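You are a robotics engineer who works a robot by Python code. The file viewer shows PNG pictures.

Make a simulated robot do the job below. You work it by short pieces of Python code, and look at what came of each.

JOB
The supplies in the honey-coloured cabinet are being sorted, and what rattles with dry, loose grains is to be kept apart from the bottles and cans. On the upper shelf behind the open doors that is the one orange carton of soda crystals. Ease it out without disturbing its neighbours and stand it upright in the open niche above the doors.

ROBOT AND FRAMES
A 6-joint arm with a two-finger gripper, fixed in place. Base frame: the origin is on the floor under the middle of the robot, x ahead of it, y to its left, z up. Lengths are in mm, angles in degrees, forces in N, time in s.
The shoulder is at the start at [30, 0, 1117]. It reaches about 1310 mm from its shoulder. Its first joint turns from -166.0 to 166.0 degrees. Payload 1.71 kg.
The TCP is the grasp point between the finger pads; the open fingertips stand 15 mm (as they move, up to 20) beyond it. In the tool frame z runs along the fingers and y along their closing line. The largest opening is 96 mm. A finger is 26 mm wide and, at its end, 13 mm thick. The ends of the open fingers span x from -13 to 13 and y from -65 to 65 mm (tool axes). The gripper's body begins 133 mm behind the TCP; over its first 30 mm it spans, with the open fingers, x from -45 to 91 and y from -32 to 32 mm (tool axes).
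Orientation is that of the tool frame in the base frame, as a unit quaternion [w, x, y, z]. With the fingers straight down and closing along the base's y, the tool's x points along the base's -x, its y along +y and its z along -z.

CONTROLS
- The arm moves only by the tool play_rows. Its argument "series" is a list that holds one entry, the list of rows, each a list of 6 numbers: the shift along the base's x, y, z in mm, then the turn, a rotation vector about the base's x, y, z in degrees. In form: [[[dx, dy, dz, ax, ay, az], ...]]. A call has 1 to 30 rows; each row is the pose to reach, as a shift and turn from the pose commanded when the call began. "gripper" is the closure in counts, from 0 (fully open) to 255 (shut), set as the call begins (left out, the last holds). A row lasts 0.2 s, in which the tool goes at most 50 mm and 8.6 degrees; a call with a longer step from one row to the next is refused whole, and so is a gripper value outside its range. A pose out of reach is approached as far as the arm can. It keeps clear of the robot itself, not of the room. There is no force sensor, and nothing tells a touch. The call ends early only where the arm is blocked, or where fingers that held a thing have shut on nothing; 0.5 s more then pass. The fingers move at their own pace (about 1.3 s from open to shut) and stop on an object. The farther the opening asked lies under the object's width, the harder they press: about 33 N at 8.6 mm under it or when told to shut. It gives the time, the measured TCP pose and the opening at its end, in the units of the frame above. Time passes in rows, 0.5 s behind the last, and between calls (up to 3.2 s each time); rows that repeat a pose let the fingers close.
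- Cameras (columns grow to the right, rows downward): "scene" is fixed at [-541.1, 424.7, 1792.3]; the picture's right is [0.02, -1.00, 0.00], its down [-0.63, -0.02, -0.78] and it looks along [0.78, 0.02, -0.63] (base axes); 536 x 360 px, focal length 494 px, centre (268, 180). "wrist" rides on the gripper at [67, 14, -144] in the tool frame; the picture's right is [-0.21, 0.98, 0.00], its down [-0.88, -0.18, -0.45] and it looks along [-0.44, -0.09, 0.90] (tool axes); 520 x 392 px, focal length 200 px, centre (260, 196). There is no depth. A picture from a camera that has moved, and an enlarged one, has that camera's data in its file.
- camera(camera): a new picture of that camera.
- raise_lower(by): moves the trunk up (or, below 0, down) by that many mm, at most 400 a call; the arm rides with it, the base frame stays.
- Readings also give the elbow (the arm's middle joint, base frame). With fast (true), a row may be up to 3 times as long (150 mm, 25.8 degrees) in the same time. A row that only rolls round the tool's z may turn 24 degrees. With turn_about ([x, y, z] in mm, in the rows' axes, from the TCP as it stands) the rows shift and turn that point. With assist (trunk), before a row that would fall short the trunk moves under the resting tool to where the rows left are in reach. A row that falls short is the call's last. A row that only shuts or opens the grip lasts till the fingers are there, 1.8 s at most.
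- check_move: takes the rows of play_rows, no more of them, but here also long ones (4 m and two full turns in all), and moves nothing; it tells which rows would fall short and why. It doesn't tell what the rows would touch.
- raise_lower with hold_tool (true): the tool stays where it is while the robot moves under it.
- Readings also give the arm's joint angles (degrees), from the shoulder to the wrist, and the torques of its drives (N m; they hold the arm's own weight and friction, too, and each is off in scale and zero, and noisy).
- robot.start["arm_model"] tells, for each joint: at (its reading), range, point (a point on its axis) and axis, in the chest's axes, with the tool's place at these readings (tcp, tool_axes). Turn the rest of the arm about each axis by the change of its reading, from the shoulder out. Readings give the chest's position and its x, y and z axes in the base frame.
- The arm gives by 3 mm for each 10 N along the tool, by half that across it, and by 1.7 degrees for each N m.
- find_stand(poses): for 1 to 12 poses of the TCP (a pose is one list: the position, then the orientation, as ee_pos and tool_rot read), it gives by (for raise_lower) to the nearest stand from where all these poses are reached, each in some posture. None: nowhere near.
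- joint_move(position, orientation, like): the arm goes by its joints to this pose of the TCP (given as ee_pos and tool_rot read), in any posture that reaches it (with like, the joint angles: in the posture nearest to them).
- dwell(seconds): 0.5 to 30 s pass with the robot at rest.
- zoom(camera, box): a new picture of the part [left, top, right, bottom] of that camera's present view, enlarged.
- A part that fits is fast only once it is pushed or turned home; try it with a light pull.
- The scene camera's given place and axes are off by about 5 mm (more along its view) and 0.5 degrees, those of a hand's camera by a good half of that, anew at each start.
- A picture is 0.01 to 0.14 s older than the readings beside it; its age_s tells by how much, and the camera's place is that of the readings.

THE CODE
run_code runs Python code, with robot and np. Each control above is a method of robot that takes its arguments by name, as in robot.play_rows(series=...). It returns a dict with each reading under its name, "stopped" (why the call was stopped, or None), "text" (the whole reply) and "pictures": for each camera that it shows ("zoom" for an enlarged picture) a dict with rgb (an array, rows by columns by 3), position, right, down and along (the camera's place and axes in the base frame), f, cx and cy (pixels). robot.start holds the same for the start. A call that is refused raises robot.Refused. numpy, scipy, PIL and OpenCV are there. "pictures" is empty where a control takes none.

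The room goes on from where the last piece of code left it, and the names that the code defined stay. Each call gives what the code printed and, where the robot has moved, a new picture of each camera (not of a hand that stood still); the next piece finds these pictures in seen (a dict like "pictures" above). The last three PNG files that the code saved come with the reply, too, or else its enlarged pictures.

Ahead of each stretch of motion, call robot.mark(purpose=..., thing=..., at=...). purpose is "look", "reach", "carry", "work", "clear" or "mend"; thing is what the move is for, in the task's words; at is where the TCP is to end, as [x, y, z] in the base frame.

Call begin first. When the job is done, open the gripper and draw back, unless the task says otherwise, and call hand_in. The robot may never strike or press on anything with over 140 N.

Request:
begin()

```text
The code runs in /workdir/runs/start0.
time_s: 0.0
ee_pos: [737.0, -8.0, 1092.9]
tool_rot: [-0.001, 0.0, 1.0, 0.0]
gripper_width: 96.1
joint angles: [0.7, 21.6, 0.0, 119.3, 0.0, 89.2, -0.7]
joint torques: [-0.05, -33.17, 1.27, -15.34, -0.31, -0.19, -0.08]
elbow: [212.5, -2.0, 1581.3]
trunk travel left (down, up): [-284.0, 106.0]
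chest position: [17.5, 0.2, 1116.2]
chest axes: [[0.9999, 0.0, -0.0158], [0.0, 1.0, 0.0], [0.0158, 0.0, 0.9999]]
at 0 s; pictures: scene, wrist
```

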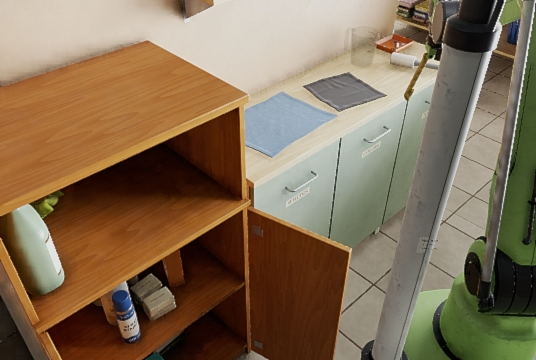

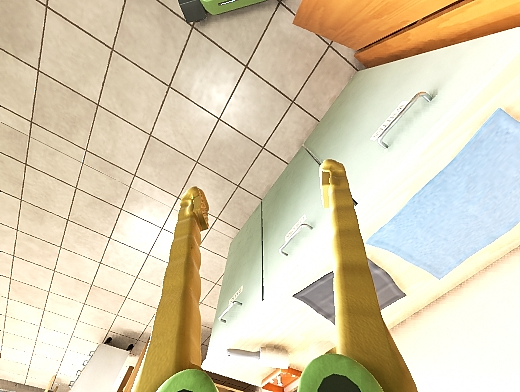

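```python
print(robot.start.keys())
print(robot.start['arm_model'])
for k,v in robot.start['pictures'].items():
    print(k,{a:b for a,b in v.items() if a!='rgb'})
from PIL import Image
z1=robot.zoom(camera='scene',box=[60,220,240,360])
z2=robot.zoom(camera='scene',box=[0,20,400,360])
print(z1['text'])
print({a:b for a,b in z1['pictures']['zoom'].items() if a!='rgb'},z1['pictures']['zoom']['rgb'].shape)
```

```text
dict_keys(['stopped', 'text', 'time_s', 'ee_pos', 'tool_rot', 'gripper_width', 'joint angles', 'joint torques', 'elbow', 'trunk travel left (down, up)', 'chest position', 'chest axes', 'pictures', 'arm_model'])
{'at': [0.71, 21.61, 0.0, 119.29, 0.01, 89.16, -0.72], 'range': [[-164.0, 164.0], [-52.0, 84.0], [0.0, 0.0], [28.0, 167.0], [-164.0, 164.0], [-115.0, 115.0], [-172.0, 172.0]], 'point': [[15.2, 0.0, -177.4], [12.4, 0.0, 0.6], [65.3, -0.7, 140.7], [188.9, -2.3, 467.6], [594.2, -7.3, 248.5], [694.2, -8.6, 250.1], [696.2, -8.6, 185.1]], 'axis': [[0.0158, 0.0, -0.9999], [0.0, 0.0, 0.0], [0.0, 0.0, 0.0], [0.0, 0.0, 0.0], [0.9998, -0.0125, 0.0157], [0.0125, 0.9999, 0.0003], [0.0304, -0.0001, -0.9995]], 'slides': [False, False, False, False, False, False, False], 'tcp': [701.9, -8.6, -1.8], 'tool_axes': [[-0.9995, 0.0, -0.0304], [0.0, 1.0, -0.0001], [0.0304, -0.0001, -0.9995]]}
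scene {'position': array([-541.1,  424.7, 1792.3]), 'right': array([ 0.0241, -0.9997,  0.    ]), 'down': array([-0.6269, -0.0151, -0.7789]), 'along': array([ 0.7787,  0.0187, -0.6271]), 'f': 494.5, 'cx': 268.0, 'cy': 180.0, 'age_s': 0.093}
wrist {'position': array([ 669.4,    7. , 1236. ]), 'right': array([2.054e-01, 9.787e-01, 1.000e-04]), 'down': array([ 0.8773, -0.1842,  0.4434]), 'along': array([ 0.4339, -0.091 , -0.8963]), 'f': 199.5, 'cx': 260.0, 'cy': 196.0, 'age_s': 0.048}
2.57 times; it has an f, cx and cy of its own
{'position': array([-541.1,  424.7, 1792.3]), 'right': array([ 0.0241, -0.9997,  0.    ]), 'down': array([-0.6269, -0.0151, -0.7789]), 'along': array([ 0.7787,  0.0187, -0.6271]), 'f': 1271.7, 'cx': 571.4, 'cy': -102.9, 'age_s': 0.093} (360, 536, 3)
at 0 s; pictures: 002_zoom.png, 003_zoom.png
```

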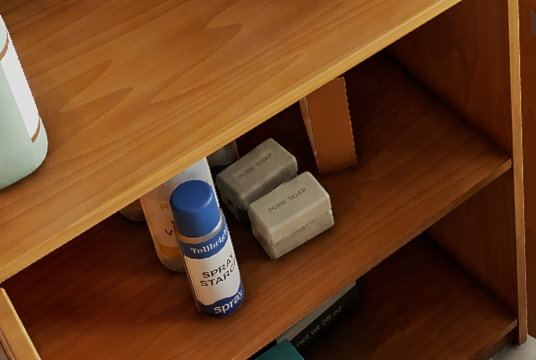

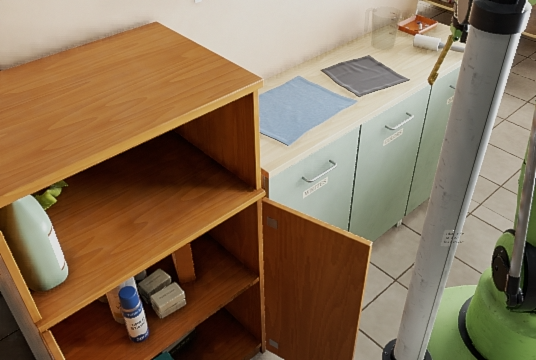

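```python
import cv2
def P(c,p):
    d=np.array(p,float)-c['position']
    z=d@c['along']
    return np.array([c['cx']+c['f']*(d@c['right'])/z, c['cy']+c['f']*(d@c['down'])/z])
def ray(c,u,v):
    d=c['along']+c['right']*(u-c['cx'])/c['f']+c['down']*(v-c['cy'])/c['f']
    return d/np.linalg.norm(d)
def atz(c,u,v,z):
    d=ray(c,u,v); return c['position']+d*(z-c['position'][2])/d[2]
def tri(obs):
    A=np.zeros((3,3));b=np.zeros(3)
    for c,u,v in obs:
        d=ray(c,u,v);M=np.eye(3)-np.outer(d,d);A+=M;b+=M@c['position']
    p=np.linalg.solve(A,b)
    return p,[np.round(P(c,p)-[u,v],1) for c,u,v in obs]
def mosaic(cam,box,k=4):
    # high-res picture out of zooms
    base=robot.camera(camera=cam)['pictures'][cam]
    H,W=base['rgb'].shape[:2]
    l,t,r,b=box
    out=np.zeros((int((b-t)*k),int((r-l)*k),3),np.uint8)
    c=dict(base);c['f']=base['f']*k;c['cx']=(base['cx']-l)*k;c['cy']=(base['cy']-t)*k
    w=W//k;h=H//k
    for y in range(t,b,h-4):
        for x in range(l,r,w-4):
            x0=min(x,W-w);y0=min(y,H-h)
            z=robot.zoom(camera=cam,box=[x0,y0,x0+w,y0+h])['pictures']['zoom']
            s=c['f']/z['f']
            M=np.array([[s,0,c['cx']-s*z['cx']+0.5*s-0.5],[0,s,c['cy']-s*z['cy']+0.5*s-0.5]])
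            im=cv2.warpAffine(z['rgb'],M,(out.shape[1],out.shape[0]))
            m=np.zeros(z['rgb'].shape[:2],np.uint8);m[2:-2,2:-2]=255
            m=cv2.warpAffine(m,M,(out.shape[1],out.shape[0]))
            out[m==255]=im[m==255]
    c['rgb']=out
    return c
S=mosaic('scene',[0,20,380,360],4)
Image.fromarray(S['rgb']).save('S.png')
W0=mosaic('wrist',[240,0,520,200],4)
Image.fromarray(W0['rgb']).save('W0.png')
S6=mosaic('scene',[90,230,260,360],6)
Image.fromarray((255*(S6['rgb']/255.)**0.7).astype(np.uint8)).save('S6.png')
```

```text
at 0 s; pictures: S.png, W0.png, S6.png
```

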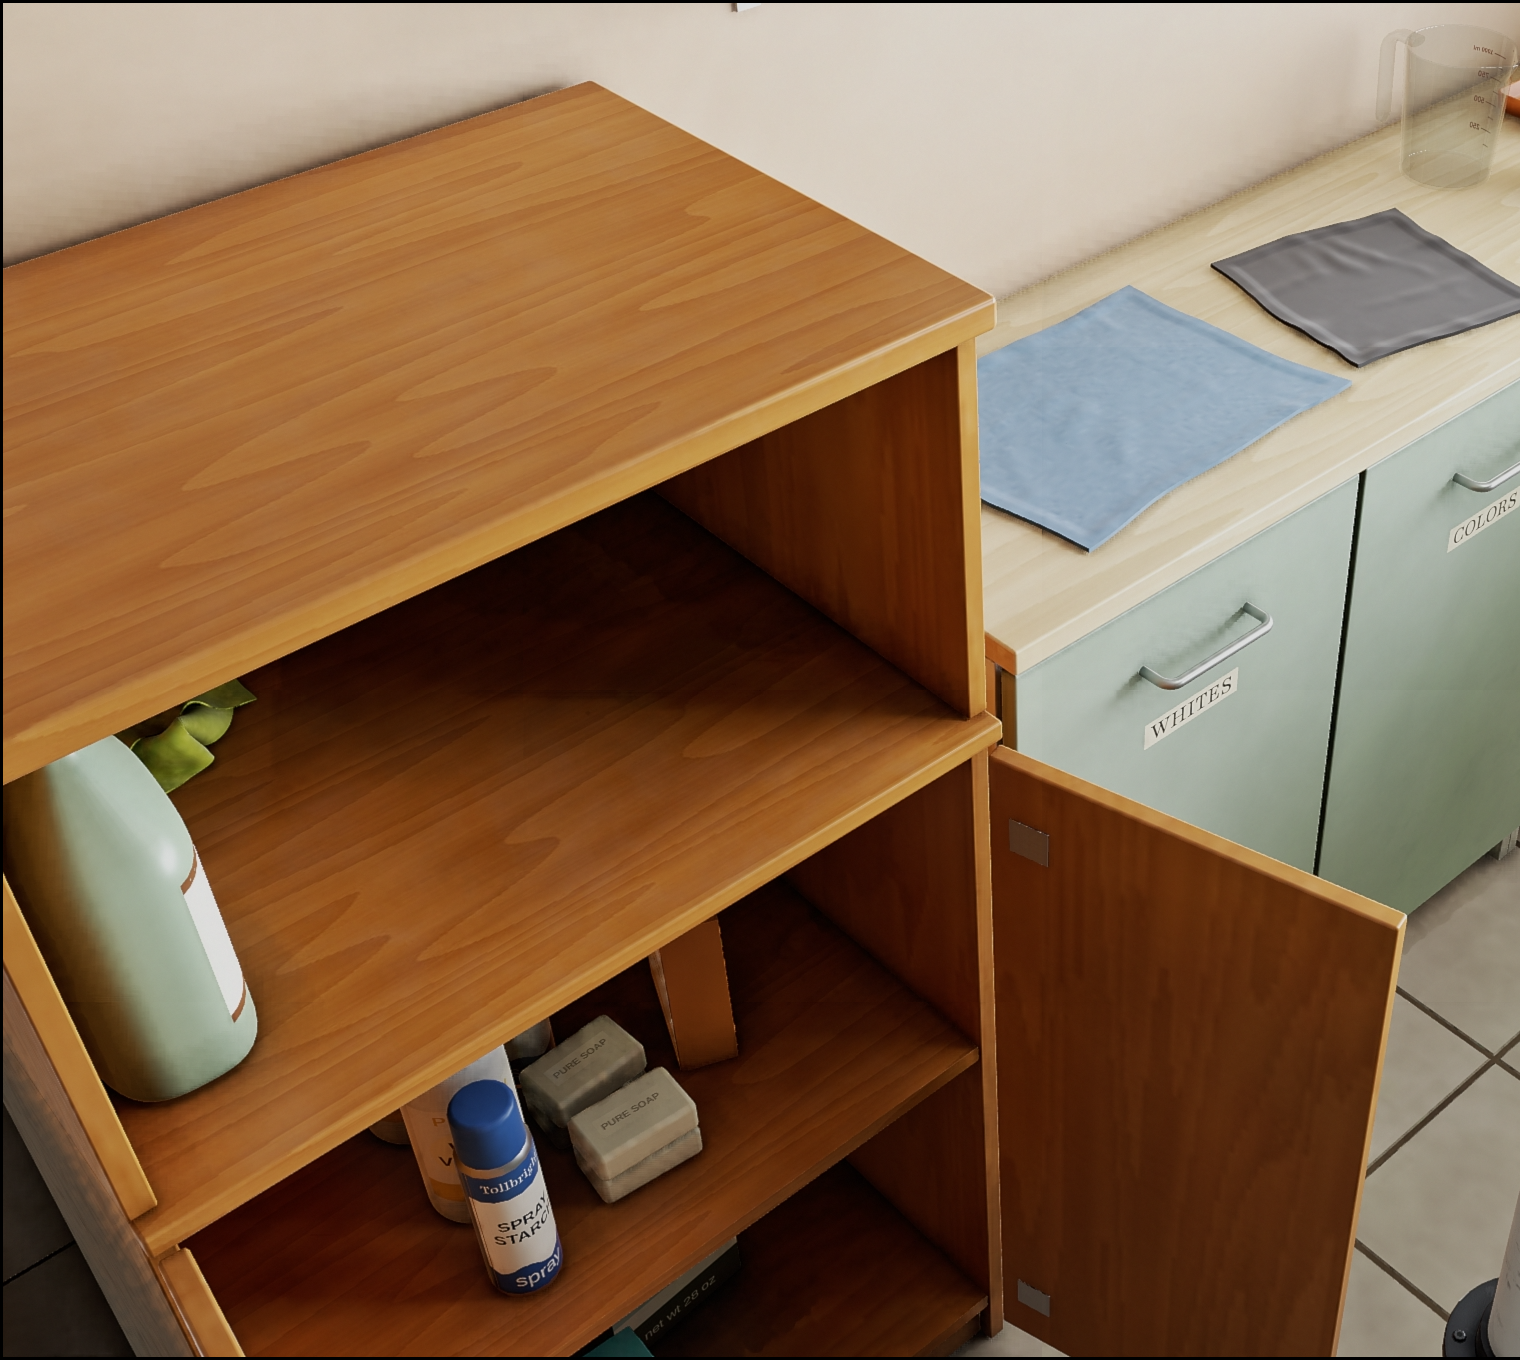

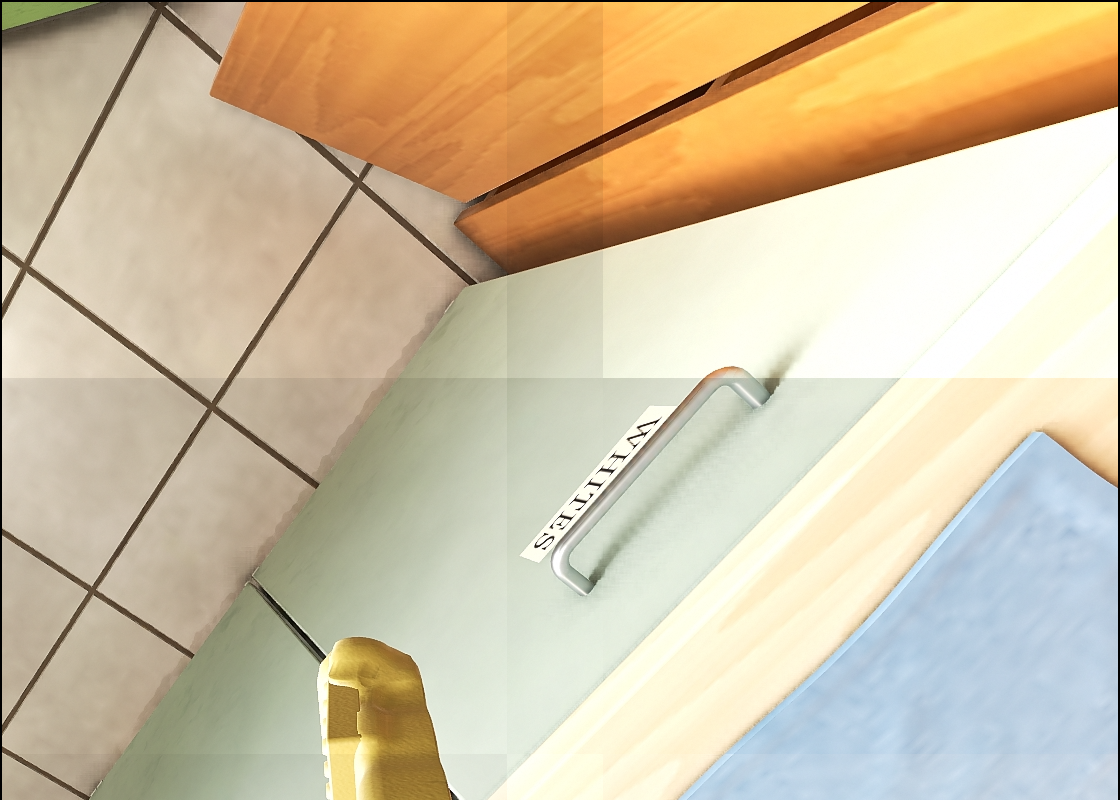

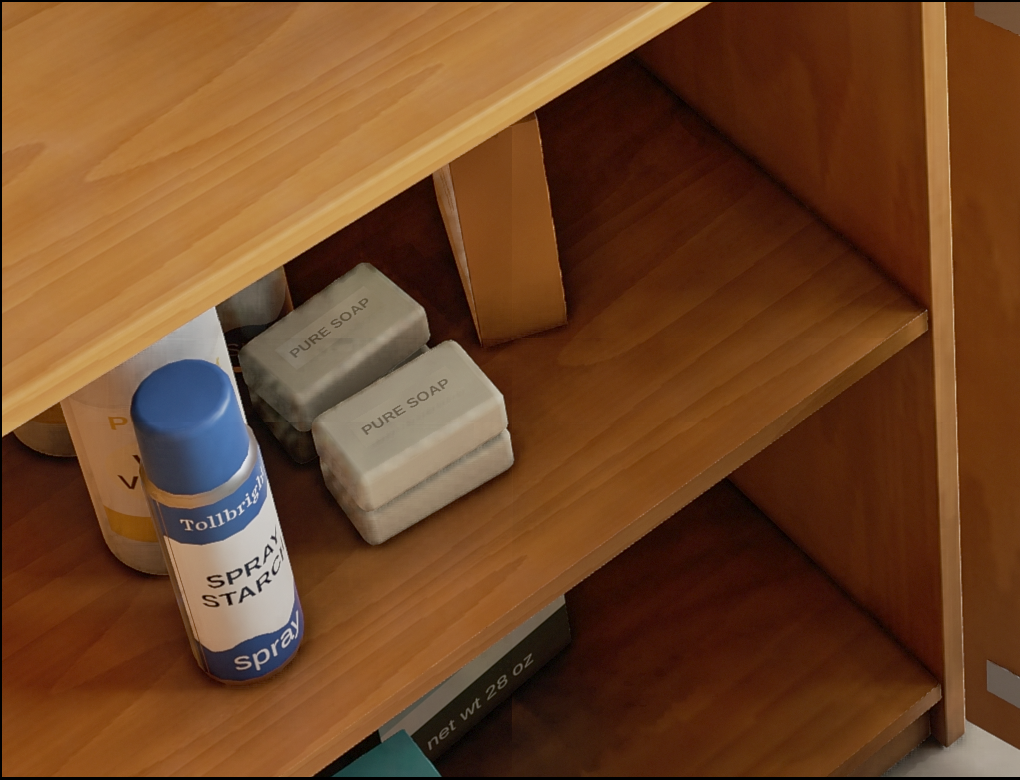

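```python
np.set_printoptions(precision=1,suppress=True)
print(atz(S6,966,735,0),atz(S6,946,746,0),atz(W0,455,222,0))
print(tri([(S6,966,735),(W0,455,222)]))
print('cloth',tri([(S,1089,550),(W0,1040,432)]))
print('handle',tri([(S,1143,671),(W0,765,400)]),tri([(S,1247,607),(W0,588,590)]))
def onvert(c,u,v,xy):
    d=ray(c,u,v);o=c['position']
    t=((np.array(xy[:2])-o[:2])@d[:2])/(d[:2]@d[:2]);return o+t*d
ci=atz(S6,946,746,0)
for n,uv in dict(bottom=(987,1298),shelf=(977,1047),shelfb=(978,1060),nicheunder=(972,757),niche=(970,717),topunder=(957,347)).items():
    print(n,onvert(S,*uv,ci))
```

```text
[574. 520.   0.] [565.4 533.    0. ] [580. 517.   0.]
(array([579.3, 520.5,  -8.6]), [array([ 0.2, -0.1]), array([ 0. , -0.2])])
cloth (array([778.7, 443.1, 826.7]), [array([-0.7, -1.4]), array([-3.2, -1.5])])
handle (array([756.2, 396.7, 716.9]), [array([-1.4, -1.9]), array([-3.6, -1.5])]) (array([850.2, 304.2, 714.7]), [array([-1.6, -2. ]), array([-3.4, -1.8])])
bottom [565.3 534.8  69.5]
shelf [565.4 533.2 448.9]
shelfb [565.5 532.9 431.5]
nicheunder [566.  526.9 785.7]
niche [566.  527.1 825.8]
topunder [ 566.1  525.3 1141.2]
at 0 s; pictures: none, as the robot has not moved
```

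```python
for n,uv,z in [('nicheRF',(1000,724),820),('nicheLF',(150,1245),820),('nicheRwallF',(970,717),820),('nicheRwallB',(660,497),820),('nicheLwallF',(157,1208),820),('nicheLwallFo',(133,1220),820),
 ('topRF',(995,297),1165),('topRB',(591,81),1165),('topF',(0,741),1165),('topB',(0,268),1165),
 ('shelfRF',(977,1047),449),('shelfF',(530,1350),449),('shelfRB',(790,882),449),
 ('doorRtip',(1403,918),795),('doorRh',(995,748),795),('doorLh',(175,1255),795),('doorL',(228,1358),795),
 ]:
    print(n,atz(S,*uv,z))
for n,uv in [('boxL',(482,346)),('boxR',(567,324)),('soapFL',(374,546)),('soapFR',(514,464)),('soapBL',(325,485)),('spray',(250,655))]:
    print(n,atz(S6,*uv,449))
bR=atz(S6,567,324,449)
print(onvert(S6,536,114,bR))
Z=robot.zoom(camera='scene',box=[145,240,205,295])
```

```text
nicheRF [565.3 504.9 820. ]
nicheLF [105.8 964.1 820. ]
nicheRwallF [572.6 527.7 820. ]
nicheRwallB [854.  813.1 820. ]
nicheLwallF [130.4 969.6 820. ]
nicheLwallFo [122.  980.3 820. ]
topRF [ 589.1  501.5 1165. ]
topRB [ 923.2  834.8 1165. ]
topF [ 149.   951.2 1165. ]
topB [ 612.1 1160.  1165. ]
shelfRF [565.4 533.2 449. ]
shelfF [269.4 850.2 449. ]
shelfRB [757.9 721.1 449. ]
doorRtip [399.4 220.6 795. ]
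doorRh [566.3 509.3 795. ]
doorLh [116.1 960.9 795. ]
doorL [ 51.8 906.8 795. ]
boxL [533.7 783.6 449. ]
boxR [550.6 737.8 449. ]
soapFL [399.  817.4 449. ]
soapFR [453.4 751.7 449. ]
soapBL [437.2 852.  449. ]
spray [331.6 867.7 449. ]
[551.1 736.1 622.4]
at 0 s; pictures: 034_zoom.png
```

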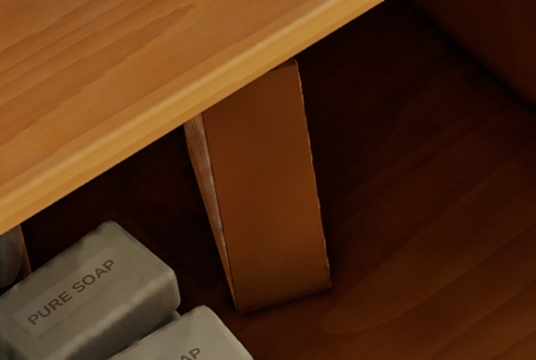

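```python
from scipy.spatial.transform import Rotation as Ro, Slerp
def Rq(q): return Ro.from_quat([q[1],q[2],q[3],q[0]])
def qR(R): x,y,z,w=R.as_quat(); return [float(w),float(x),float(y),float(z)]
def Rtool(head,pitch):
    h,p=np.radians([head,pitch])
    z=np.array([np.cos(h)*np.cos(p),np.sin(h)*np.cos(p),-np.sin(p)])
    x=np.array([np.cos(h)*np.sin(p),np.sin(h)*np.sin(p),np.cos(p)])
    return Ro.from_matrix(np.c_[x,np.cross(z,x),z])
def DL(p): return np.array([(p[0]+p[1])/2**.5,(p[1]-p[0])/2**.5,p[2]])
def XY(D,L,z): return np.array([(D-L)/2**.5,(D+L)/2**.5,z])
B=Ro.from_matrix(np.c_[[0,0,-1],[0,1,0],[1,0,0]])
def ik(p,R):
    w=np.array(p)-252*R.apply([0,0,1]); az=np.arctan2(w[1],w[0]-30); r=np.hypot(w[1],w[0]-30)
    e=(Ro.from_euler('z',-az)*R*B.inv()).as_euler('XYX',degrees=True)
    return np.array([np.degrees(az),r,w[2],*e])
def fk(s):
    az,r,z=s[:3]
    R=Ro.from_euler('z',az,degrees=True)*Ro.from_euler('XYX',s[3:],degrees=True)*B
    w=np.array([30+r*np.cos(np.radians(az)),r*np.sin(np.radians(az)),z])
    return w+252*R.apply([0,0,1]),R
p0=np.array(robot.start['ee_pos']);R0=Rq(robot.start['tool_rot'])
Rg=Rtool(23,20)
print(ik(p0,R0))
poses=[[594,783,560],[320,640,656],[320,640,940],list(XY(900,170,940))]
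for p in poses: print(ik(p,Rg))
print(robot.find_stand(poses=[[float(a) for a in p]+qR(Rg) for p in poses])['text'])
def rows_of(path,p0,R0):
    return [[float(a) for a in np.r_[p-p0,(R*R0.inv()).as_rotvec(degrees=True)]] for p,R in path]
def steps(path,p0,R0):
    o=[]
    for p,R in path:
        o.append([np.linalg.norm(p-p0),np.degrees((R*R0.inv()).magnitude())]);p0,R0=p,R
    return np.array(o)
hand=np.array([[x,y,20] for x in(-13,13) for y in(-65,65)]+[[x,y,z] for x in(-50,100) for y in(-60,60) for z in(-130,-200)]+[[x,y,-310] for x in(-60,60) for y in(-60,60)])
def clear(p,R):
    pts=p+R.apply(hand);o=[]
    q=np.array([DL(a) for a in pts])
    lo=np.array([757,-62,0]);hi=np.array([1240,630,1170])
    o.append(np.linalg.norm(np.maximum(0,np.maximum(lo-q,q-hi)),axis=1).min())
    for a,b in [((566,509),(399,221)),((116,961),(-140,746))]:
        a=np.array(a);b=np.array(b);t=np.clip((pts[:,:2]-a)@(b-a)/((b-a)@(b-a)),0,1)
        o.append(np.hypot(np.linalg.norm(pts[:,:2]-a-t[:,None]*(b-a),axis=1),np.maximum(0,pts[:,2]-800)).min())
    return np.array(o)
s0=ik(p0,R0);s1=ik([312,632,935],Rg)
N=26
def ease(t,a=0.2):
    v=1/(1-a)
    return v*t*t/(2*a) if t<a else (1-v*(1-t)**2/(2*a) if t>1-a else v*(t-a/2))
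path=[]
for i in range(1,N+1):
    u=ease(i/N);s=s0+(s1-s0)*u;s[1]-=110*np.sin(np.pi*u)
    path.append(fk(s))
st=steps(path,p0,R0)
for (p,R),s in zip(path,st): print(p,s,clear(p,R))
print(robot.check_move(series=[rows_of(path,p0,R0)])['text'])
robot.zoom(camera='scene',box=[340,0,536,130]);robot.zoom(camera='scene',box=[300,0,536,360]);
```

```text
[  -0.6  707.5 1344.9   -0.    90.1   -0.6]
[  63.4  772.3  646.2  -60.7   44.3 -111.9]
[  82.5  552.2  742.2  -67.1   61.5 -101.4]
[  82.5  552.2 1026.2  -67.1   61.5 -101.4]
[  68.   716.2 1026.2  -62.8   48.4 -108.9]
by: None
[ 735.2   -4.6 1091.4] [4.1 0.9] [ 443.2  450.2 1110.3]
[ 729.9    5.6 1087. ] [12.3  2.8] [ 434.   437.7 1097.4]
[ 720.7   22.  1079.8] [20.1  4.6] [ 420.   417.1 1076.6]
[ 707.6   44.  1070.1] [27.4  6.5] [ 399.9  389.1 1049.1]
[ 690.3   70.7 1058.2] [33.9  8.3] [ 353.  355. 1015.]
[ 670.3   99.4 1045.4] [37.3  9.7] [299.7 318.7 978.8]
[ 650.6  126.4 1033.4] [35.5  9.7] [254.1 285.5 946.2]
[ 631.7  152.1 1022.3] [33.8  9.8] [219.1 256.  905.8]
[ 613.8  176.9 1012.1] [32.3  9.8] [197.8 229.3 860.6]
[ 597.   201.4 1002.8] [31.2  9.8] [190.6 203.1 816.4]
[581.2 226.1 994.2] [30.5  9.8] [175.  180.1 771.3]
[566.3 251.5 986.4] [30.5  9.8] [146.9 160.2 726.5]
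[552.  278.1 979.3] [31.   9.8] [131.6 143.2 685.4]
[537.9 306.2 972.9] [32.1  9.8] [120.  129.  647.6]
[523.4 336.  967.1] [33.6  9.8] [116.2 117.7 612.9]
[508.1 367.6 961.9] [35.5  9.8] [ 79.2 110.  580.9]
[491.2 401.  957.2] [37.7  9.8] [ 58.2 106.8 551.2]
[472.3 436.  952.9] [40.   9.7] [ 48.8 109.6 511.7]
[450.6 472.2 949. ] [42.4  9.7] [ 40.  119.6 467.1]
[425.7 509.3 945.5] [44.8  9.7] [ 33.5 137.3 424.3]
[397.3 546.3 942.2] [46.8  9.6] [ 30.9 162.4 383.6]
[369.4 578.1 939.5] [42.4  8.3] [ 32.3 189.7 349.9]
[345.5 602.2 937.5] [34.   6.4] [ 35.7 214.1 324.9]
[327.3 619.  936.1] [24.8  4.6] [ 39.6 233.2 307.7]
[315.9 628.8 935.3] [15.1  2.7] [ 42.5 245.3 297.8]
[312. 632. 935.] [5.1 0.9] [ 43.6 249.4 294.5]
would fall short: row 22, 23, 24, 25, 26 (row 22: joint 3, 6 at its end (1 is at the shoulder); short by 8.0 mm and 63.0 degrees; the last pose is in reach with the trunk moved by -50.0 mm; with assist the robot looks for a place from which the rows are in reach)
at 0 s; pictures: scene, wrist, 037_zoom.png, 038_zoom.png
```

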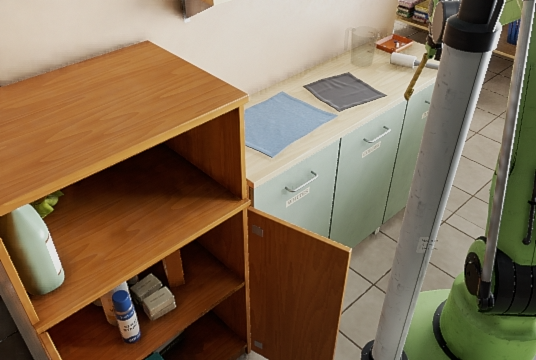

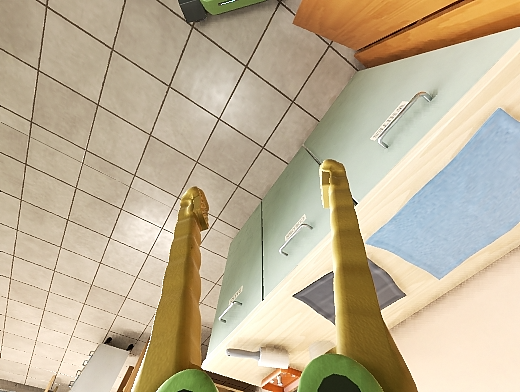

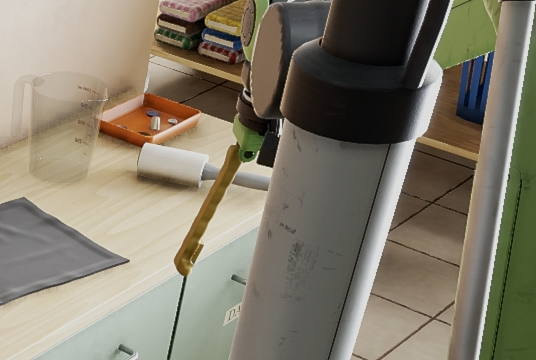

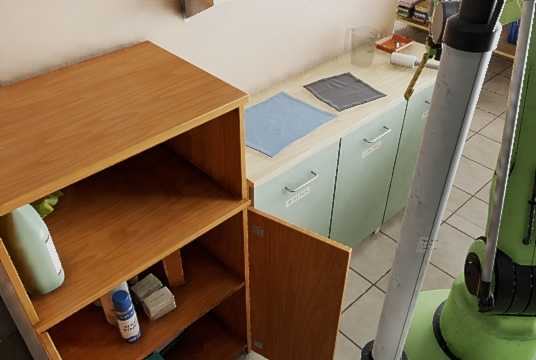

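```python
SR=mosaic('scene',[330,0,536,360],4)
Image.fromarray((255*(SR['rgb']/255.)**0.7).astype(np.uint8)).save('SR.png')
for z in (0,300,600,800,900,940,1000,1100): print(z,atz(seen['scene'],386,356,z))
for p in ([30,0,1117],[30,0,940],[212,-2,1581],[737,-8,1093],[270,278,0]): print(p,P(seen['scene'],p))
WB=mosaic('wrist',[100,0,360,100],4)
Image.fromarray(WB['rgb']).save('WB.png')
```

```text
0 [571.4 -21.7   0. ]
300 [385.2  53.  300. ]
600 [199.  127.7 600. ]
800 [ 74.8 177.6 800. ]
900 [ 12.8 202.5 900. ]
940 [-12.1 212.4 940. ]
1000 [ -49.3  227.4 1000. ]
1100 [-111.4  252.3 1100. ]
[30, 0, 1117] [520.  280.2]
[30, 0, 940] [491.2 339. ]
[212, -2, 1581] [577.3 -29.4]
[737, -8, 1093] [428.7  93.3]
[270, 278, 0] [314.9 431. ]
at 0 s; pictures: SR.png, WB.png
```

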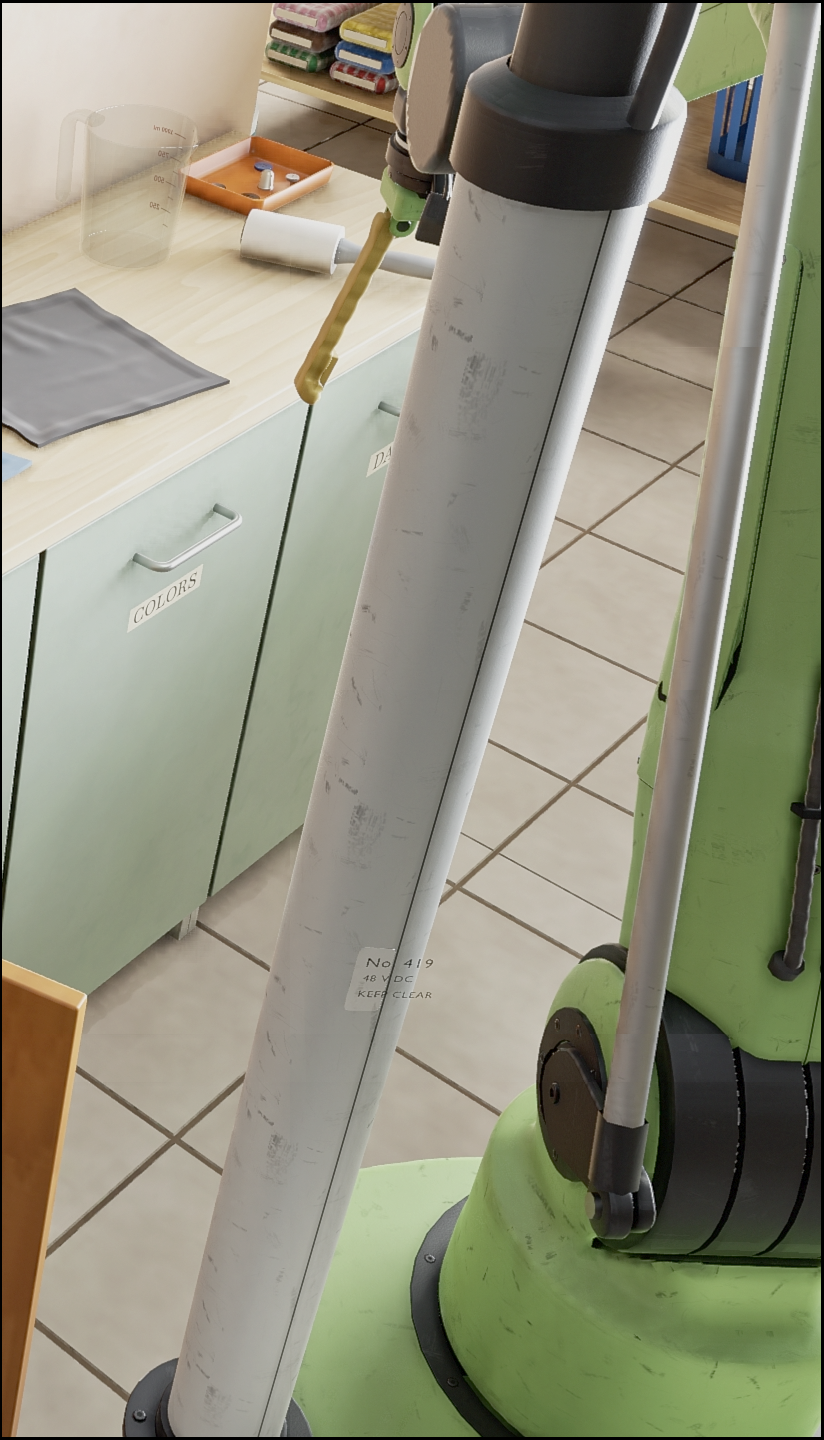

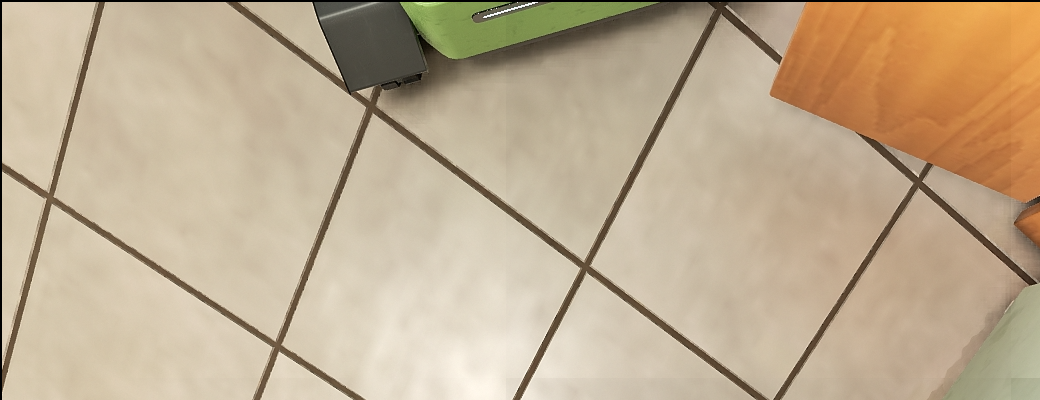

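```python
def fs(lst):
    return robot.find_stand(poses=[[float(a) for a in p]+qR(R) for p,R in lst])['text']
for p in poses: print(p,fs([(p,Rg)]))
for az in (50,60,65,70,75,80,85,90):
    pa=[fk([a,707,1345,0,90,0]) for a in np.linspace(0,az,12)[1:]]
    print(az,robot.check_move(series=[rows_of(pa,p0,R0)])['text'])
```

```text
[594, 783, 560] by: -200.0
[320, 640, 656] by: None
[320, 640, 940] by: 0.0
[np.float64(516.1879502661797), np.float64(756.6042558696058), np.float64(940.0)] by: 0.0
50 every row is in reach
60 every row is in reach
65 every row is in reach
70 every row is in reach
75 every row is in reach
80 every row is in reach
85 would fall short: row 11 (row 11: the arm would meet the robot's body; short by 60.0 mm and 5.0 degrees; no clear posture reaches the last pose from here; it does with the tool turned by [1.0, 15.0, 0.0] degrees about the base axes; with assist the robot looks for a place from which the rows are in reach)
90 would fall short: row 10, 11 (row 10: the arm would meet the robot's body; short by 20.0 mm and 2.0 degrees; no clear posture reaches the last pose from here; it does with the tool turned by [-21.0, 21.0, 0.0] degrees about the base axes; with assist the robot looks for a place from which the rows are in reach)
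at 0 s; pictures: scene, wrist
```

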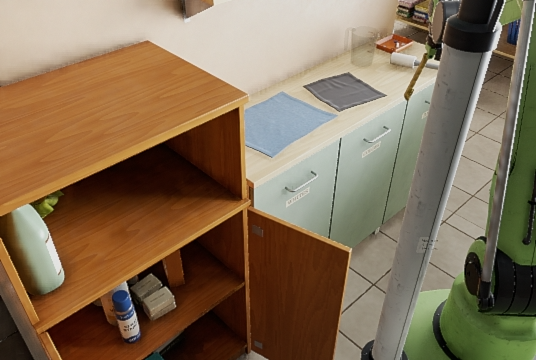

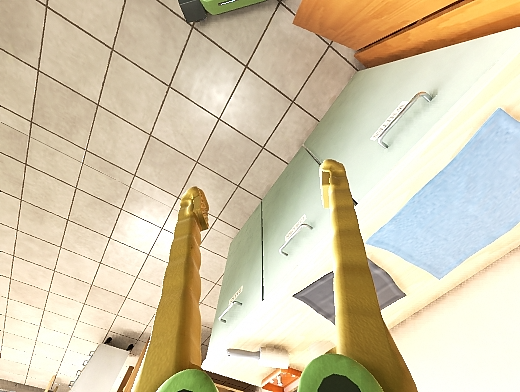

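```python
Rg=Rtool(24,28)
keys=[([594,783,570],Rg),(XY(675,160,705),Rg),(XY(655,150,715),Rtool(28,28)),(XY(655,150,980),Rtool(28,28)),(XY(900,170,942),Rtool(35,28))]
for k in keys: print(np.array(k[0]),ik(*k),fs([k]))
print(fs(keys))
s1=ik(XY(675,160,985),Rg)
N=30;path=[]
for i in range(1,N+1):
    u=ease(i/N,0.15);s=s0+(s1-s0)*u;s[1]-=105*np.sin(np.pi*u)
    path.append(fk(s))
st=steps(path,p0,R0)
for (p,R),s in zip(path,st): print(p,s,clear(p,R))
print(robot.check_move(series=[rows_of(path,p0,R0)])['text'])
```

```text
[594 783 570] [  62.5  780.8  688.3  -49.5   46.3 -120.6] by: -100.0
[364.2 590.4 705. ] [  75.3  516.8  823.3  -55.7   56.5 -110.6] by: None
[357.1 569.2 715. ] [  74.3  482.8  833.3  -53.7   52.4 -114.2] by: None
[357.1 569.2 980. ] [  74.3  482.8 1098.3  -53.7   52.4 -114.2] by: 0.0
[516.2 756.6 942. ] [  64.2  698.6 1060.3  -42.5   39.6 -130. ] by: 0.0
by: None
[ 735.4   -5.  1091.8] [3.6 0.9] [ 443.8  450.8 1111. ]
[ 730.6    4.  1088.7] [10.7  2.6] [ 436.1  440.1 1099.9]
[ 722.3   18.6 1083.7] [17.5  4.3] [ 424.5  422.4 1082. ]
[ 710.4   38.2 1076.8] [24.   6.1] [ 408.   398.4 1057.3]
[ 695.2   61.5 1068.7] [29.   7.6] [ 369.5  369.8 1027.2]
[ 679.4   84.2 1060.8] [28.7  7.9] [330.9 342.2 998.6]
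[ 663.8  105.8 1053.4] [27.6  7.9] [293.8 316.8 972.2]
[ 648.5  126.3 1046.5] [26.5  7.9] [262.1 293.5 947. ]
[ 633.7  146.1 1040.1] [25.5  8. ] [237.  272.5 921.7]
[ 619.6  165.3 1034.1] [24.6  8. ] [219.6 253.8 887.6]
[ 606.2  184.2 1028.6] [23.9  8. ] [210.2 234.6 855.8]
[ 593.5  203.1 1023.5] [23.3  8. ] [208.6 217.5 826.2]
[ 581.5  222.2 1018.9] [23.  8.] [192.4 202.4 798.3]
[ 570.1  241.7 1014.6] [23.  8.] [169.5 189.4 770.9]
[ 559.2  261.8 1010.7] [23.2  8. ] [151.7 178.1 742.7]
[ 548.6  282.7 1007.2] [23.7  8.1] [136.5 168.6 715.9]
[ 538.2  304.6 1004. ] [24.4  8.1] [130.1 160.7 691.2]
[ 527.7  327.5 1001.2] [25.4  8.1] [119.7 154.4 668.3]
[516.7 351.5 998.6] [26.5  8.1] [ 90.6 149.8 647.2]
[505.2 376.5 996.3] [27.7  8. ] [ 67.9 147.  627.5]
[492.6 402.6 994.3] [29.  8.] [ 57.9 146.2 602.2]
[478.9 429.5 992.5] [30.3  8. ] [ 48.8 148.  570.2]
[463.6 457.2 990.9] [31.6  8. ] [ 41.4 152.8 539.4]
[446.6 485.4 989.4] [32.9  8. ] [ 35.9 161.  509.8]
[427.6 513.8 988.1] [34.2  8. ] [ 32.6 172.9 481.4]
[407.2 541.3 986.9] [34.3  7.8] [ 31.7 188.3 454.2]
[389.3 563.1 986.1] [28.2  6.2] [ 32.8 203.5 431. ]
[375.6 578.4 985.5] [20.5  4.4] [ 34.5 215.8 414.7]
[367.1 587.4 985.1] [12.4  2.6] [ 36.  223.7 405.1]
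[364.2 590.4 985. ] [4.2 0.9] [ 36.5 226.5 401.9]
would fall short: row 26, 27, 28, 29, 30 (row 26: joint 6 at its end (1 is at the shoulder); short by 6.0 mm and 55.0 degrees; another posture of the arm reaches the last pose; with assist the robot looks for a place from which the rows are in reach)
at 0 s; pictures: scene, wrist
```

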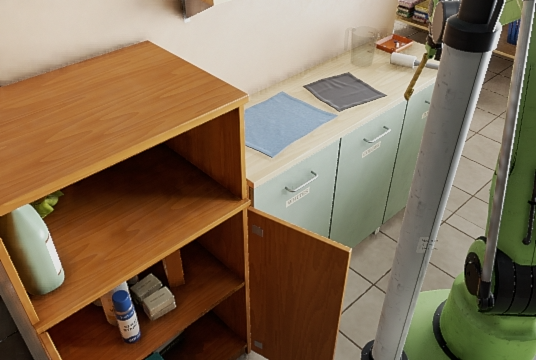

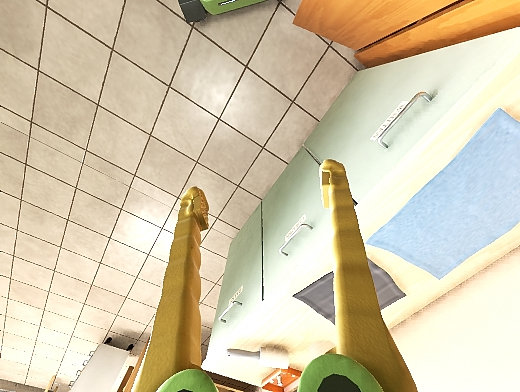

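```python
def rows_of(path,p0,R0):
    out=[];last=np.zeros(3)
    for p,R in path:
        v=(R*R0.inv()).as_rotvec(degrees=True);n=np.linalg.norm(v)
        if n>90:
            v2=v*(n-360)/n
            if np.linalg.norm(v2-last)<np.linalg.norm(v-last): v=v2
        last=v;out.append([float(a) for a in np.r_[p-p0,v]])
    return out
for z in (800,780,760,740,720): print(z,fs([(XY(665,160,z),Rg)]))
s1=ik(XY(665,160,985),Rg)
N=30;path=[]
for i in range(1,N+1):
    u=ease(i/N,0.15);s=s0+(s1-s0)*u;s[1]-=105*np.sin(np.pi*u)
    path.append(fk(s))
rows=rows_of(path,p0,R0)
print(np.linalg.norm(np.diff(np.array(rows)[:,3:],axis=0),axis=1))
print(robot.check_move(series=[rows])['text'])
r2=rows_of(path[1::2]+[(XY(665,160,705),Rg)],p0,R0)
print(robot.check_move(series=[r2])['text'])
# same poses as they would lie against the trunk when lowered 280
up=np.array([0,0,280])
r3=rows_of(path[1::2]+[(np.array([500,742,600])+up,Rg),(np.array([594,783,570])+up,Rg),(XY(830,150,610)+up,Rg),(XY(740,150,665)+up,Rg),(XY(655,150,715)+up,Rg),(XY(655,150,980)+up,Rg),(XY(900,170,942)+up,Rtool(35,28))],p0,R0)
print(robot.check_move(series=[r3])['text'])
```

```text
800 by: -200.0
780 by: -200.0
760 by: -200.0
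740 by: None
720 by: None
[2.6 4.3 6.1 7.6 7.9 7.9 7.9 8.  8.  8.  8.  8.  8.  8.1 8.1 8.1 8.1 8.1
 8.1 8.1 8.2 8.2 8.3 8.4 8.3 6.8 4.9 3.  1. ]
every row is in reach
would fall short: row 16 (row 16: joint 3 at its end (1 is at the shoulder); short by 240.0 mm and 0.0 degrees; the last pose is in reach with the trunk moved by -250.0 mm; with assist the robot looks for a place from which the rows are in reach)
would fall short: row 21, 22 (row 21: the arm would meet the robot's body; short by 196.0 mm and 0.0 degrees; another posture of the arm reaches the last pose; with assist the robot looks for a place from which the rows are in reach)
at 0 s; pictures: scene, wrist
```

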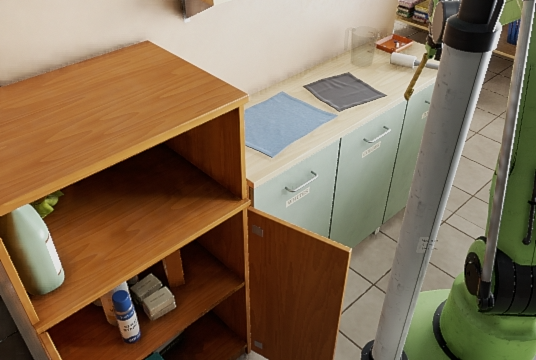

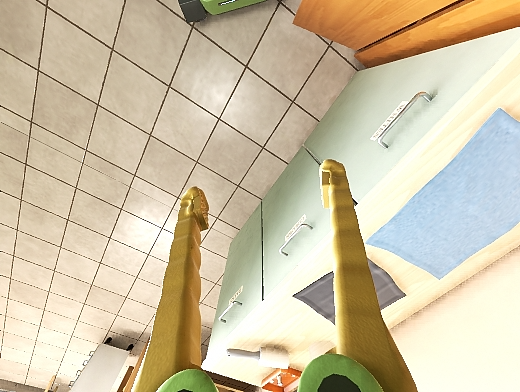

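```python
THING='orange carton of soda crystals'
robot.mark(purpose='reach',thing=THING,at=[float(a) for a in path[-1][0]])
r=robot.play_rows(series=[rows],gripper=0)
print(r['text'])
W1=mosaic('wrist',[0,0,520,392],3)
Image.fromarray(W1['rgb']).save('W1.png')
S1=mosaic('scene',[0,0,536,360],3)
Image.fromarray(S1['rgb']).save('S1.png')
```

```text
time_s: 7.1
ee_pos: [354.6, 582.6, 984.4]
tool_rot: [-0.107, 0.84, 0.179, 0.501]
gripper_width: 96.1
joint angles: [-78.0, 31.3, 0.0, 161.9, -57.4, 58.6, -108.8]
joint torques: [-1.3, -29.55, 0.9, -7.15, -1.03, -0.58, -0.06]
elbow: [83.1, 251.5, 1544.7]
joints allow a turn about the tool's z of: [280.0, -60.0]
trunk travel left (down, up): [-284.0, 106.0]
chest position: [17.2, 0.3, 1116.2]
chest axes: [[0.9999, 0.0, -0.0155], [0.0, 1.0, -0.0001], [0.0155, 0.0001, 0.9999]]
at 7 s; pictures: scene, wrist, W1.png, S1.png
```

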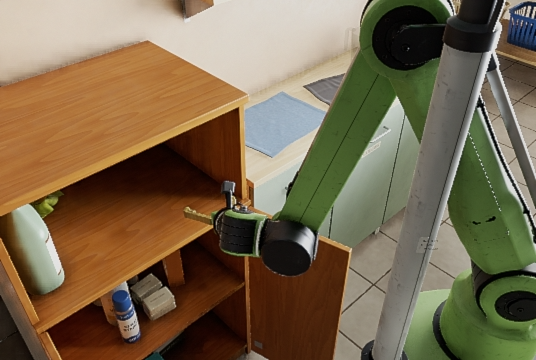

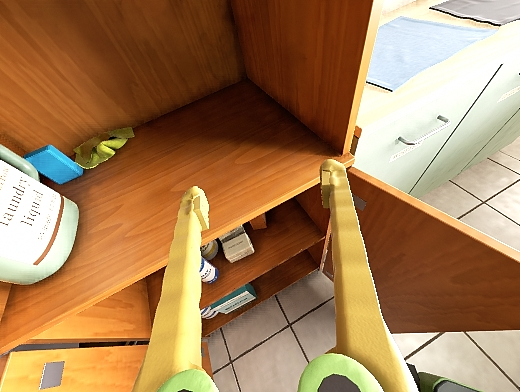

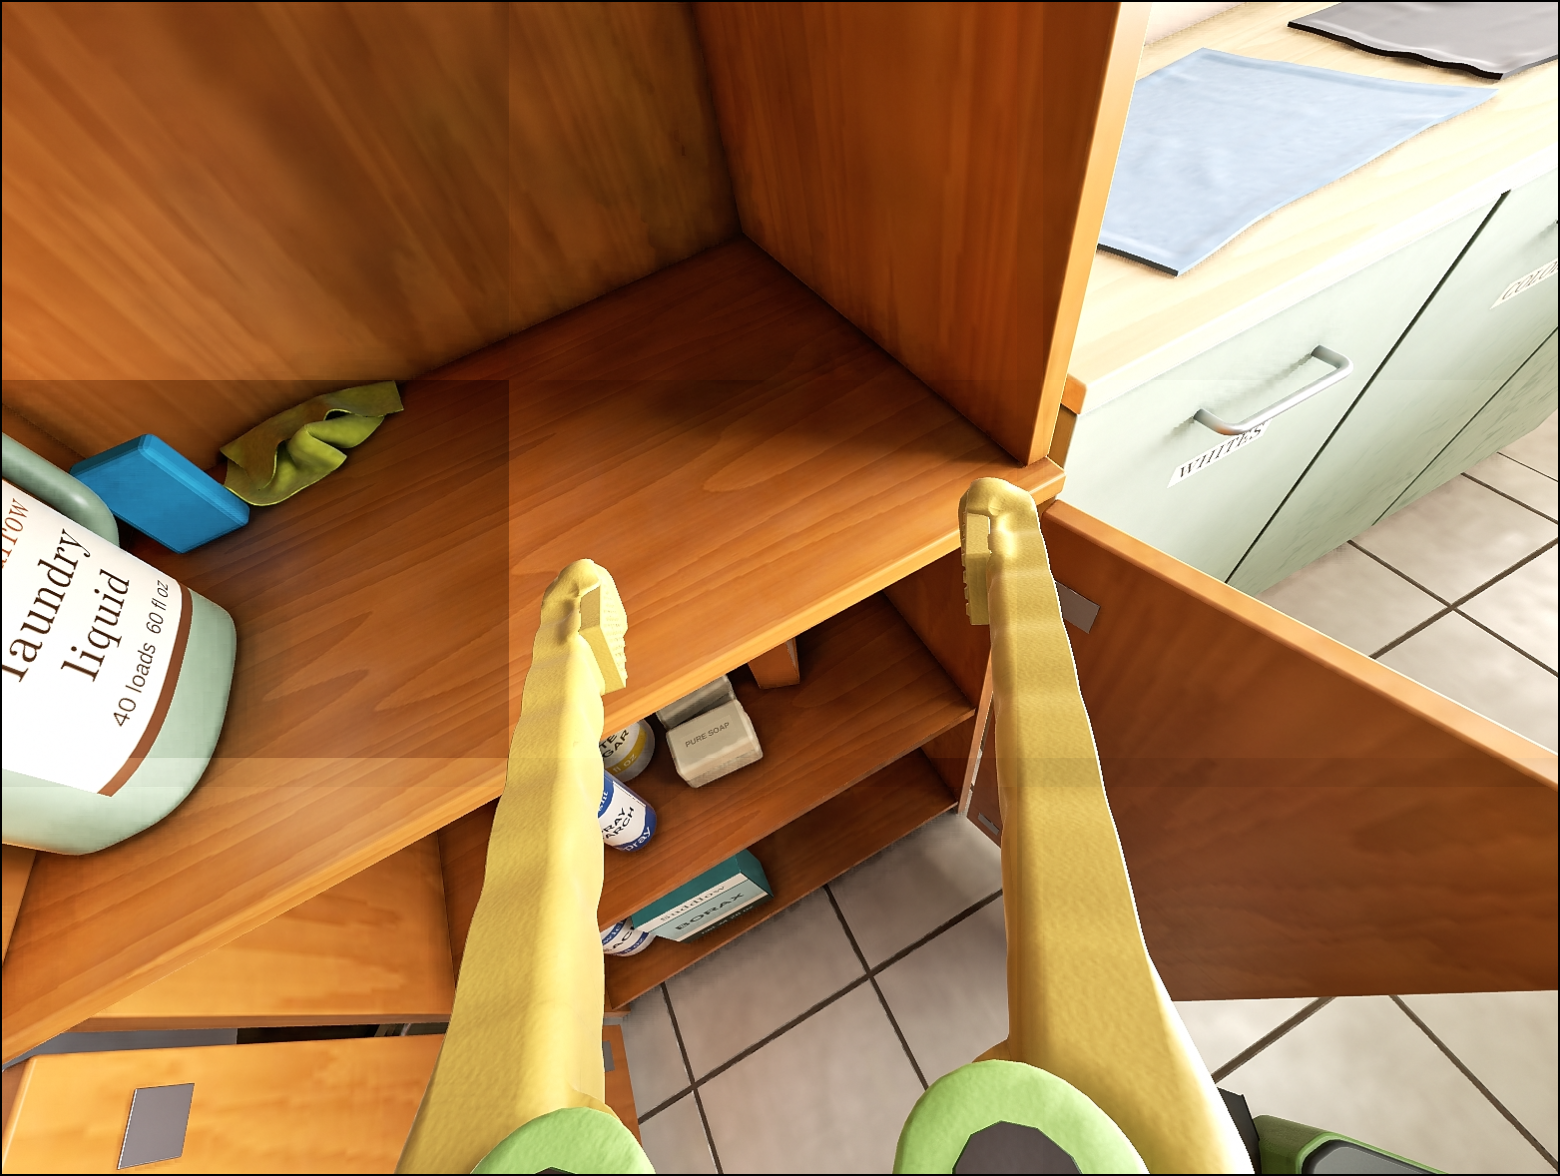

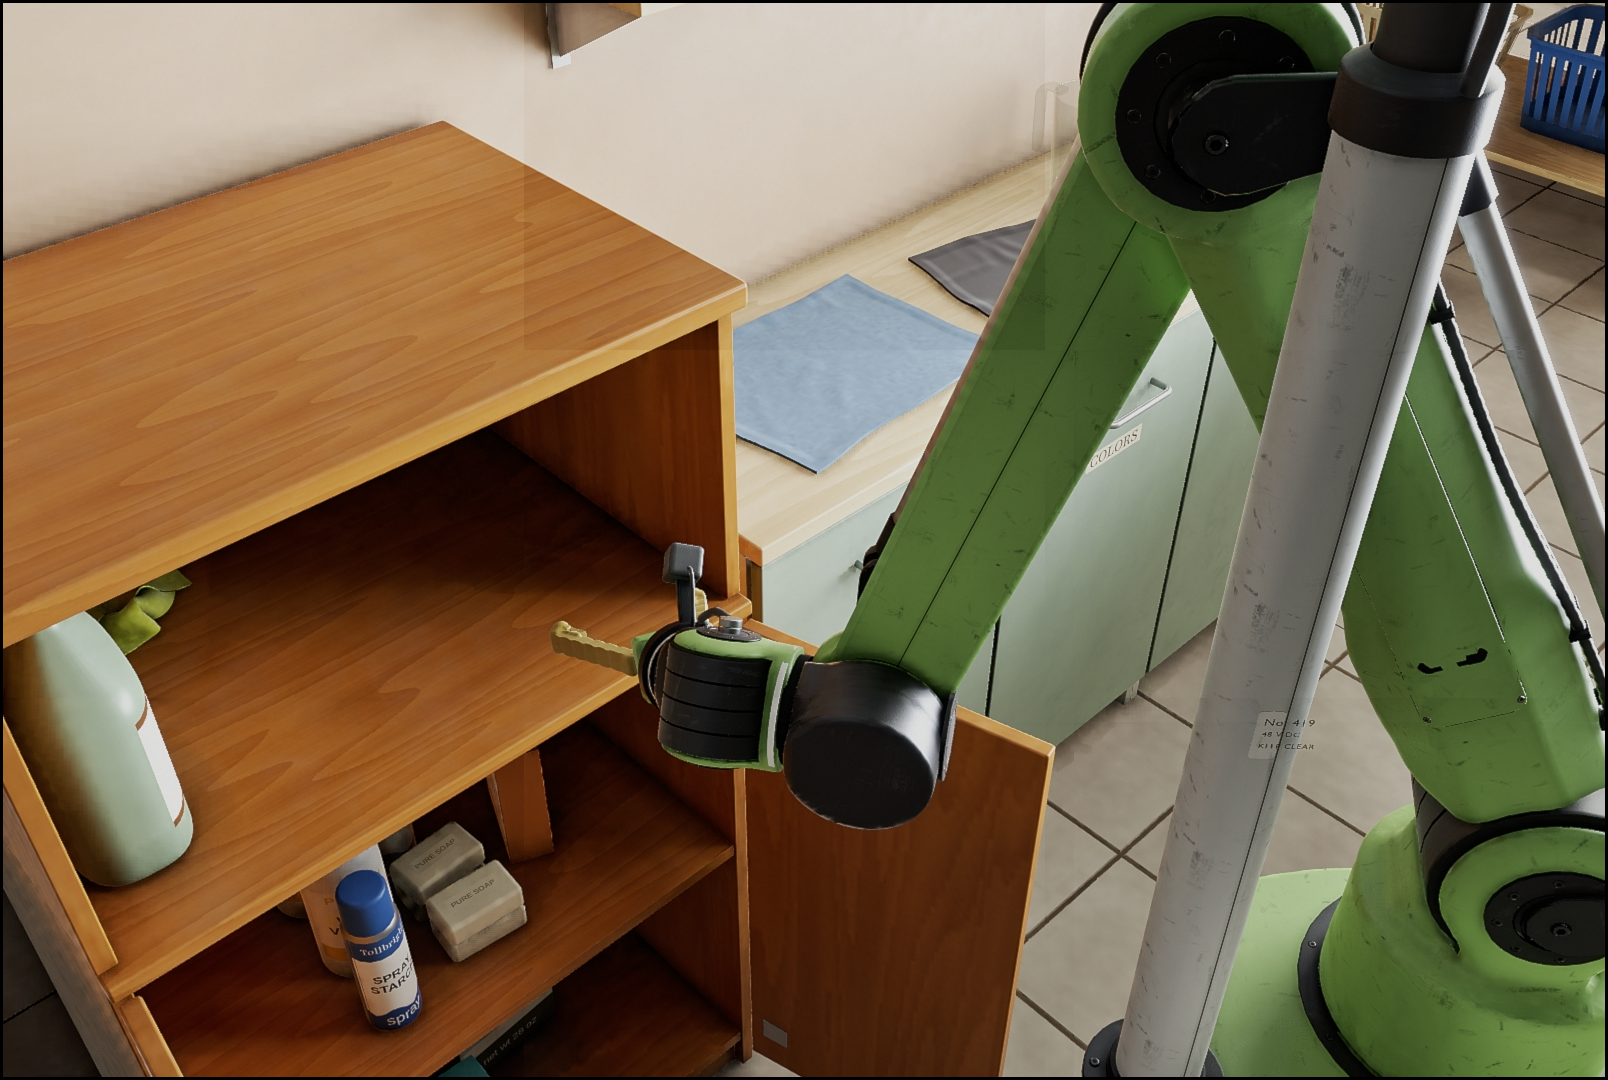

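```python
for n,a,b in [('nicheRwallF',(970,717),(1026,465)),('nicheRF',(1000,724),(1063,473)),('shelfRF',(977,1047),(974,708)),('boxL',(681,1070),(760,688)),('boxR',(738,1056),(799,683)),('hinge',(1049,866),(1089,632)),('cloth',(1089,550),(1177,273)),('soap',(609,1204),(695,787)),('rag',(257,699),(403,409))]:
    p,e=tri([(S,*a),(W1,*b)]);print(n,p,DL(p),e)
for uv in [(940,545),(640,700),(300,875),(30,1025)]: print(DL(atz(W1,*uv,822)))
pc=np.array(r['ee_pos']);Rc=Rq(r['tool_rot'])
print([DL(a) for a in pc+Rc.apply(hand[:4])])
```

```text
nicheRwallF [517.3 521.4 871. ] [734.4   2.9 871. ] [array([ 1.8, -2.8]), array([-3. ,  3.7])]
nicheRF [531.6 501.3 852.9] [730.3 -21.4 852.9] [array([ 1.7, -3.5]), array([-3.1,  4.4])]
shelfRF [558.1 526.3 460.4] [766.8 -22.5 460.4] [array([ 7.3, -1.9]), array([-6. ,  0.3])]
boxL [535.7 779.1 443.1] [929.7 172.1 443.1] [array([7. , 3.3]), array([-4.4, -2.9])]
boxR [553.  732.8 442.9] [909.2 127.2 442.9] [array([7. , 2.5]), array([-4.5, -2.4])]
hinge [508.  463.8 733.4] [687.2 -31.2 733.4] [array([ 4.6, -3.7]), array([-6.2,  3.1])]
cloth [744.1 440.8 848.6] [ 837.9 -214.4  848.6] [array([1.4, 2. ]), array([-1.2, -2.5])]
soap [399.6 812.6 443.5] [857.2 292.  443.5] [array([7.5, 3.6]), array([-4.7, -3.2])]
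rag [ 581.1 1068.9  816.6] [1166.7  344.9  816.6] [array([0.2, 2.7]), array([-0.4, -2.3])]
[747.7  42.8 822. ]
[751.3 237.7 822. ]
[755.1 431.3 822. ]
[752.1 566.3 822. ]
[array([696.6, 217.9, 963.5]), array([650.2,  96.4, 963.4]), array([708.1, 213.4, 986.4]), array([661.7,  92. , 986.3])]
at 7 s; pictures: none, as the robot has not moved
```

```python
robot.mark(purpose='reach',thing=THING,at=[357.,583.,705.])
r=robot.raise_lower(by=-280)
print(r['text'])
W2=mosaic('wrist',[0,0,520,392],3)
Image.fromarray(W2['rgb']).save('W2.png')
W2z=mosaic('wrist',[160,80,360,260],6)
Image.fromarray(W2z['rgb']).save('W2z.png')
```

```text
time_s: 11.1
ee_pos: [354.6, 582.8, 704.5]
tool_rot: [-0.107, 0.84, 0.179, 0.501]
gripper_width: 96.1
joint angles: [-77.6, 31.2, 0.0, 161.6, -57.3, 58.3, -109.0]
joint torques: [0.42, -29.3, 0.9, -7.11, -1.15, -0.59, -0.24]
elbow: [85.2, 251.5, 1264.4]
trunk travel left (down, up): [-4.0, 386.0]
chest position: [12.6, -0.1, 836.3]
chest axes: [[0.9999, 0.0, -0.0155], [0.0, 1.0, -0.0001], [0.0155, 0.0001, 0.9999]]
at 11 s; pictures: scene, wrist, W2.png, W2z.png
```

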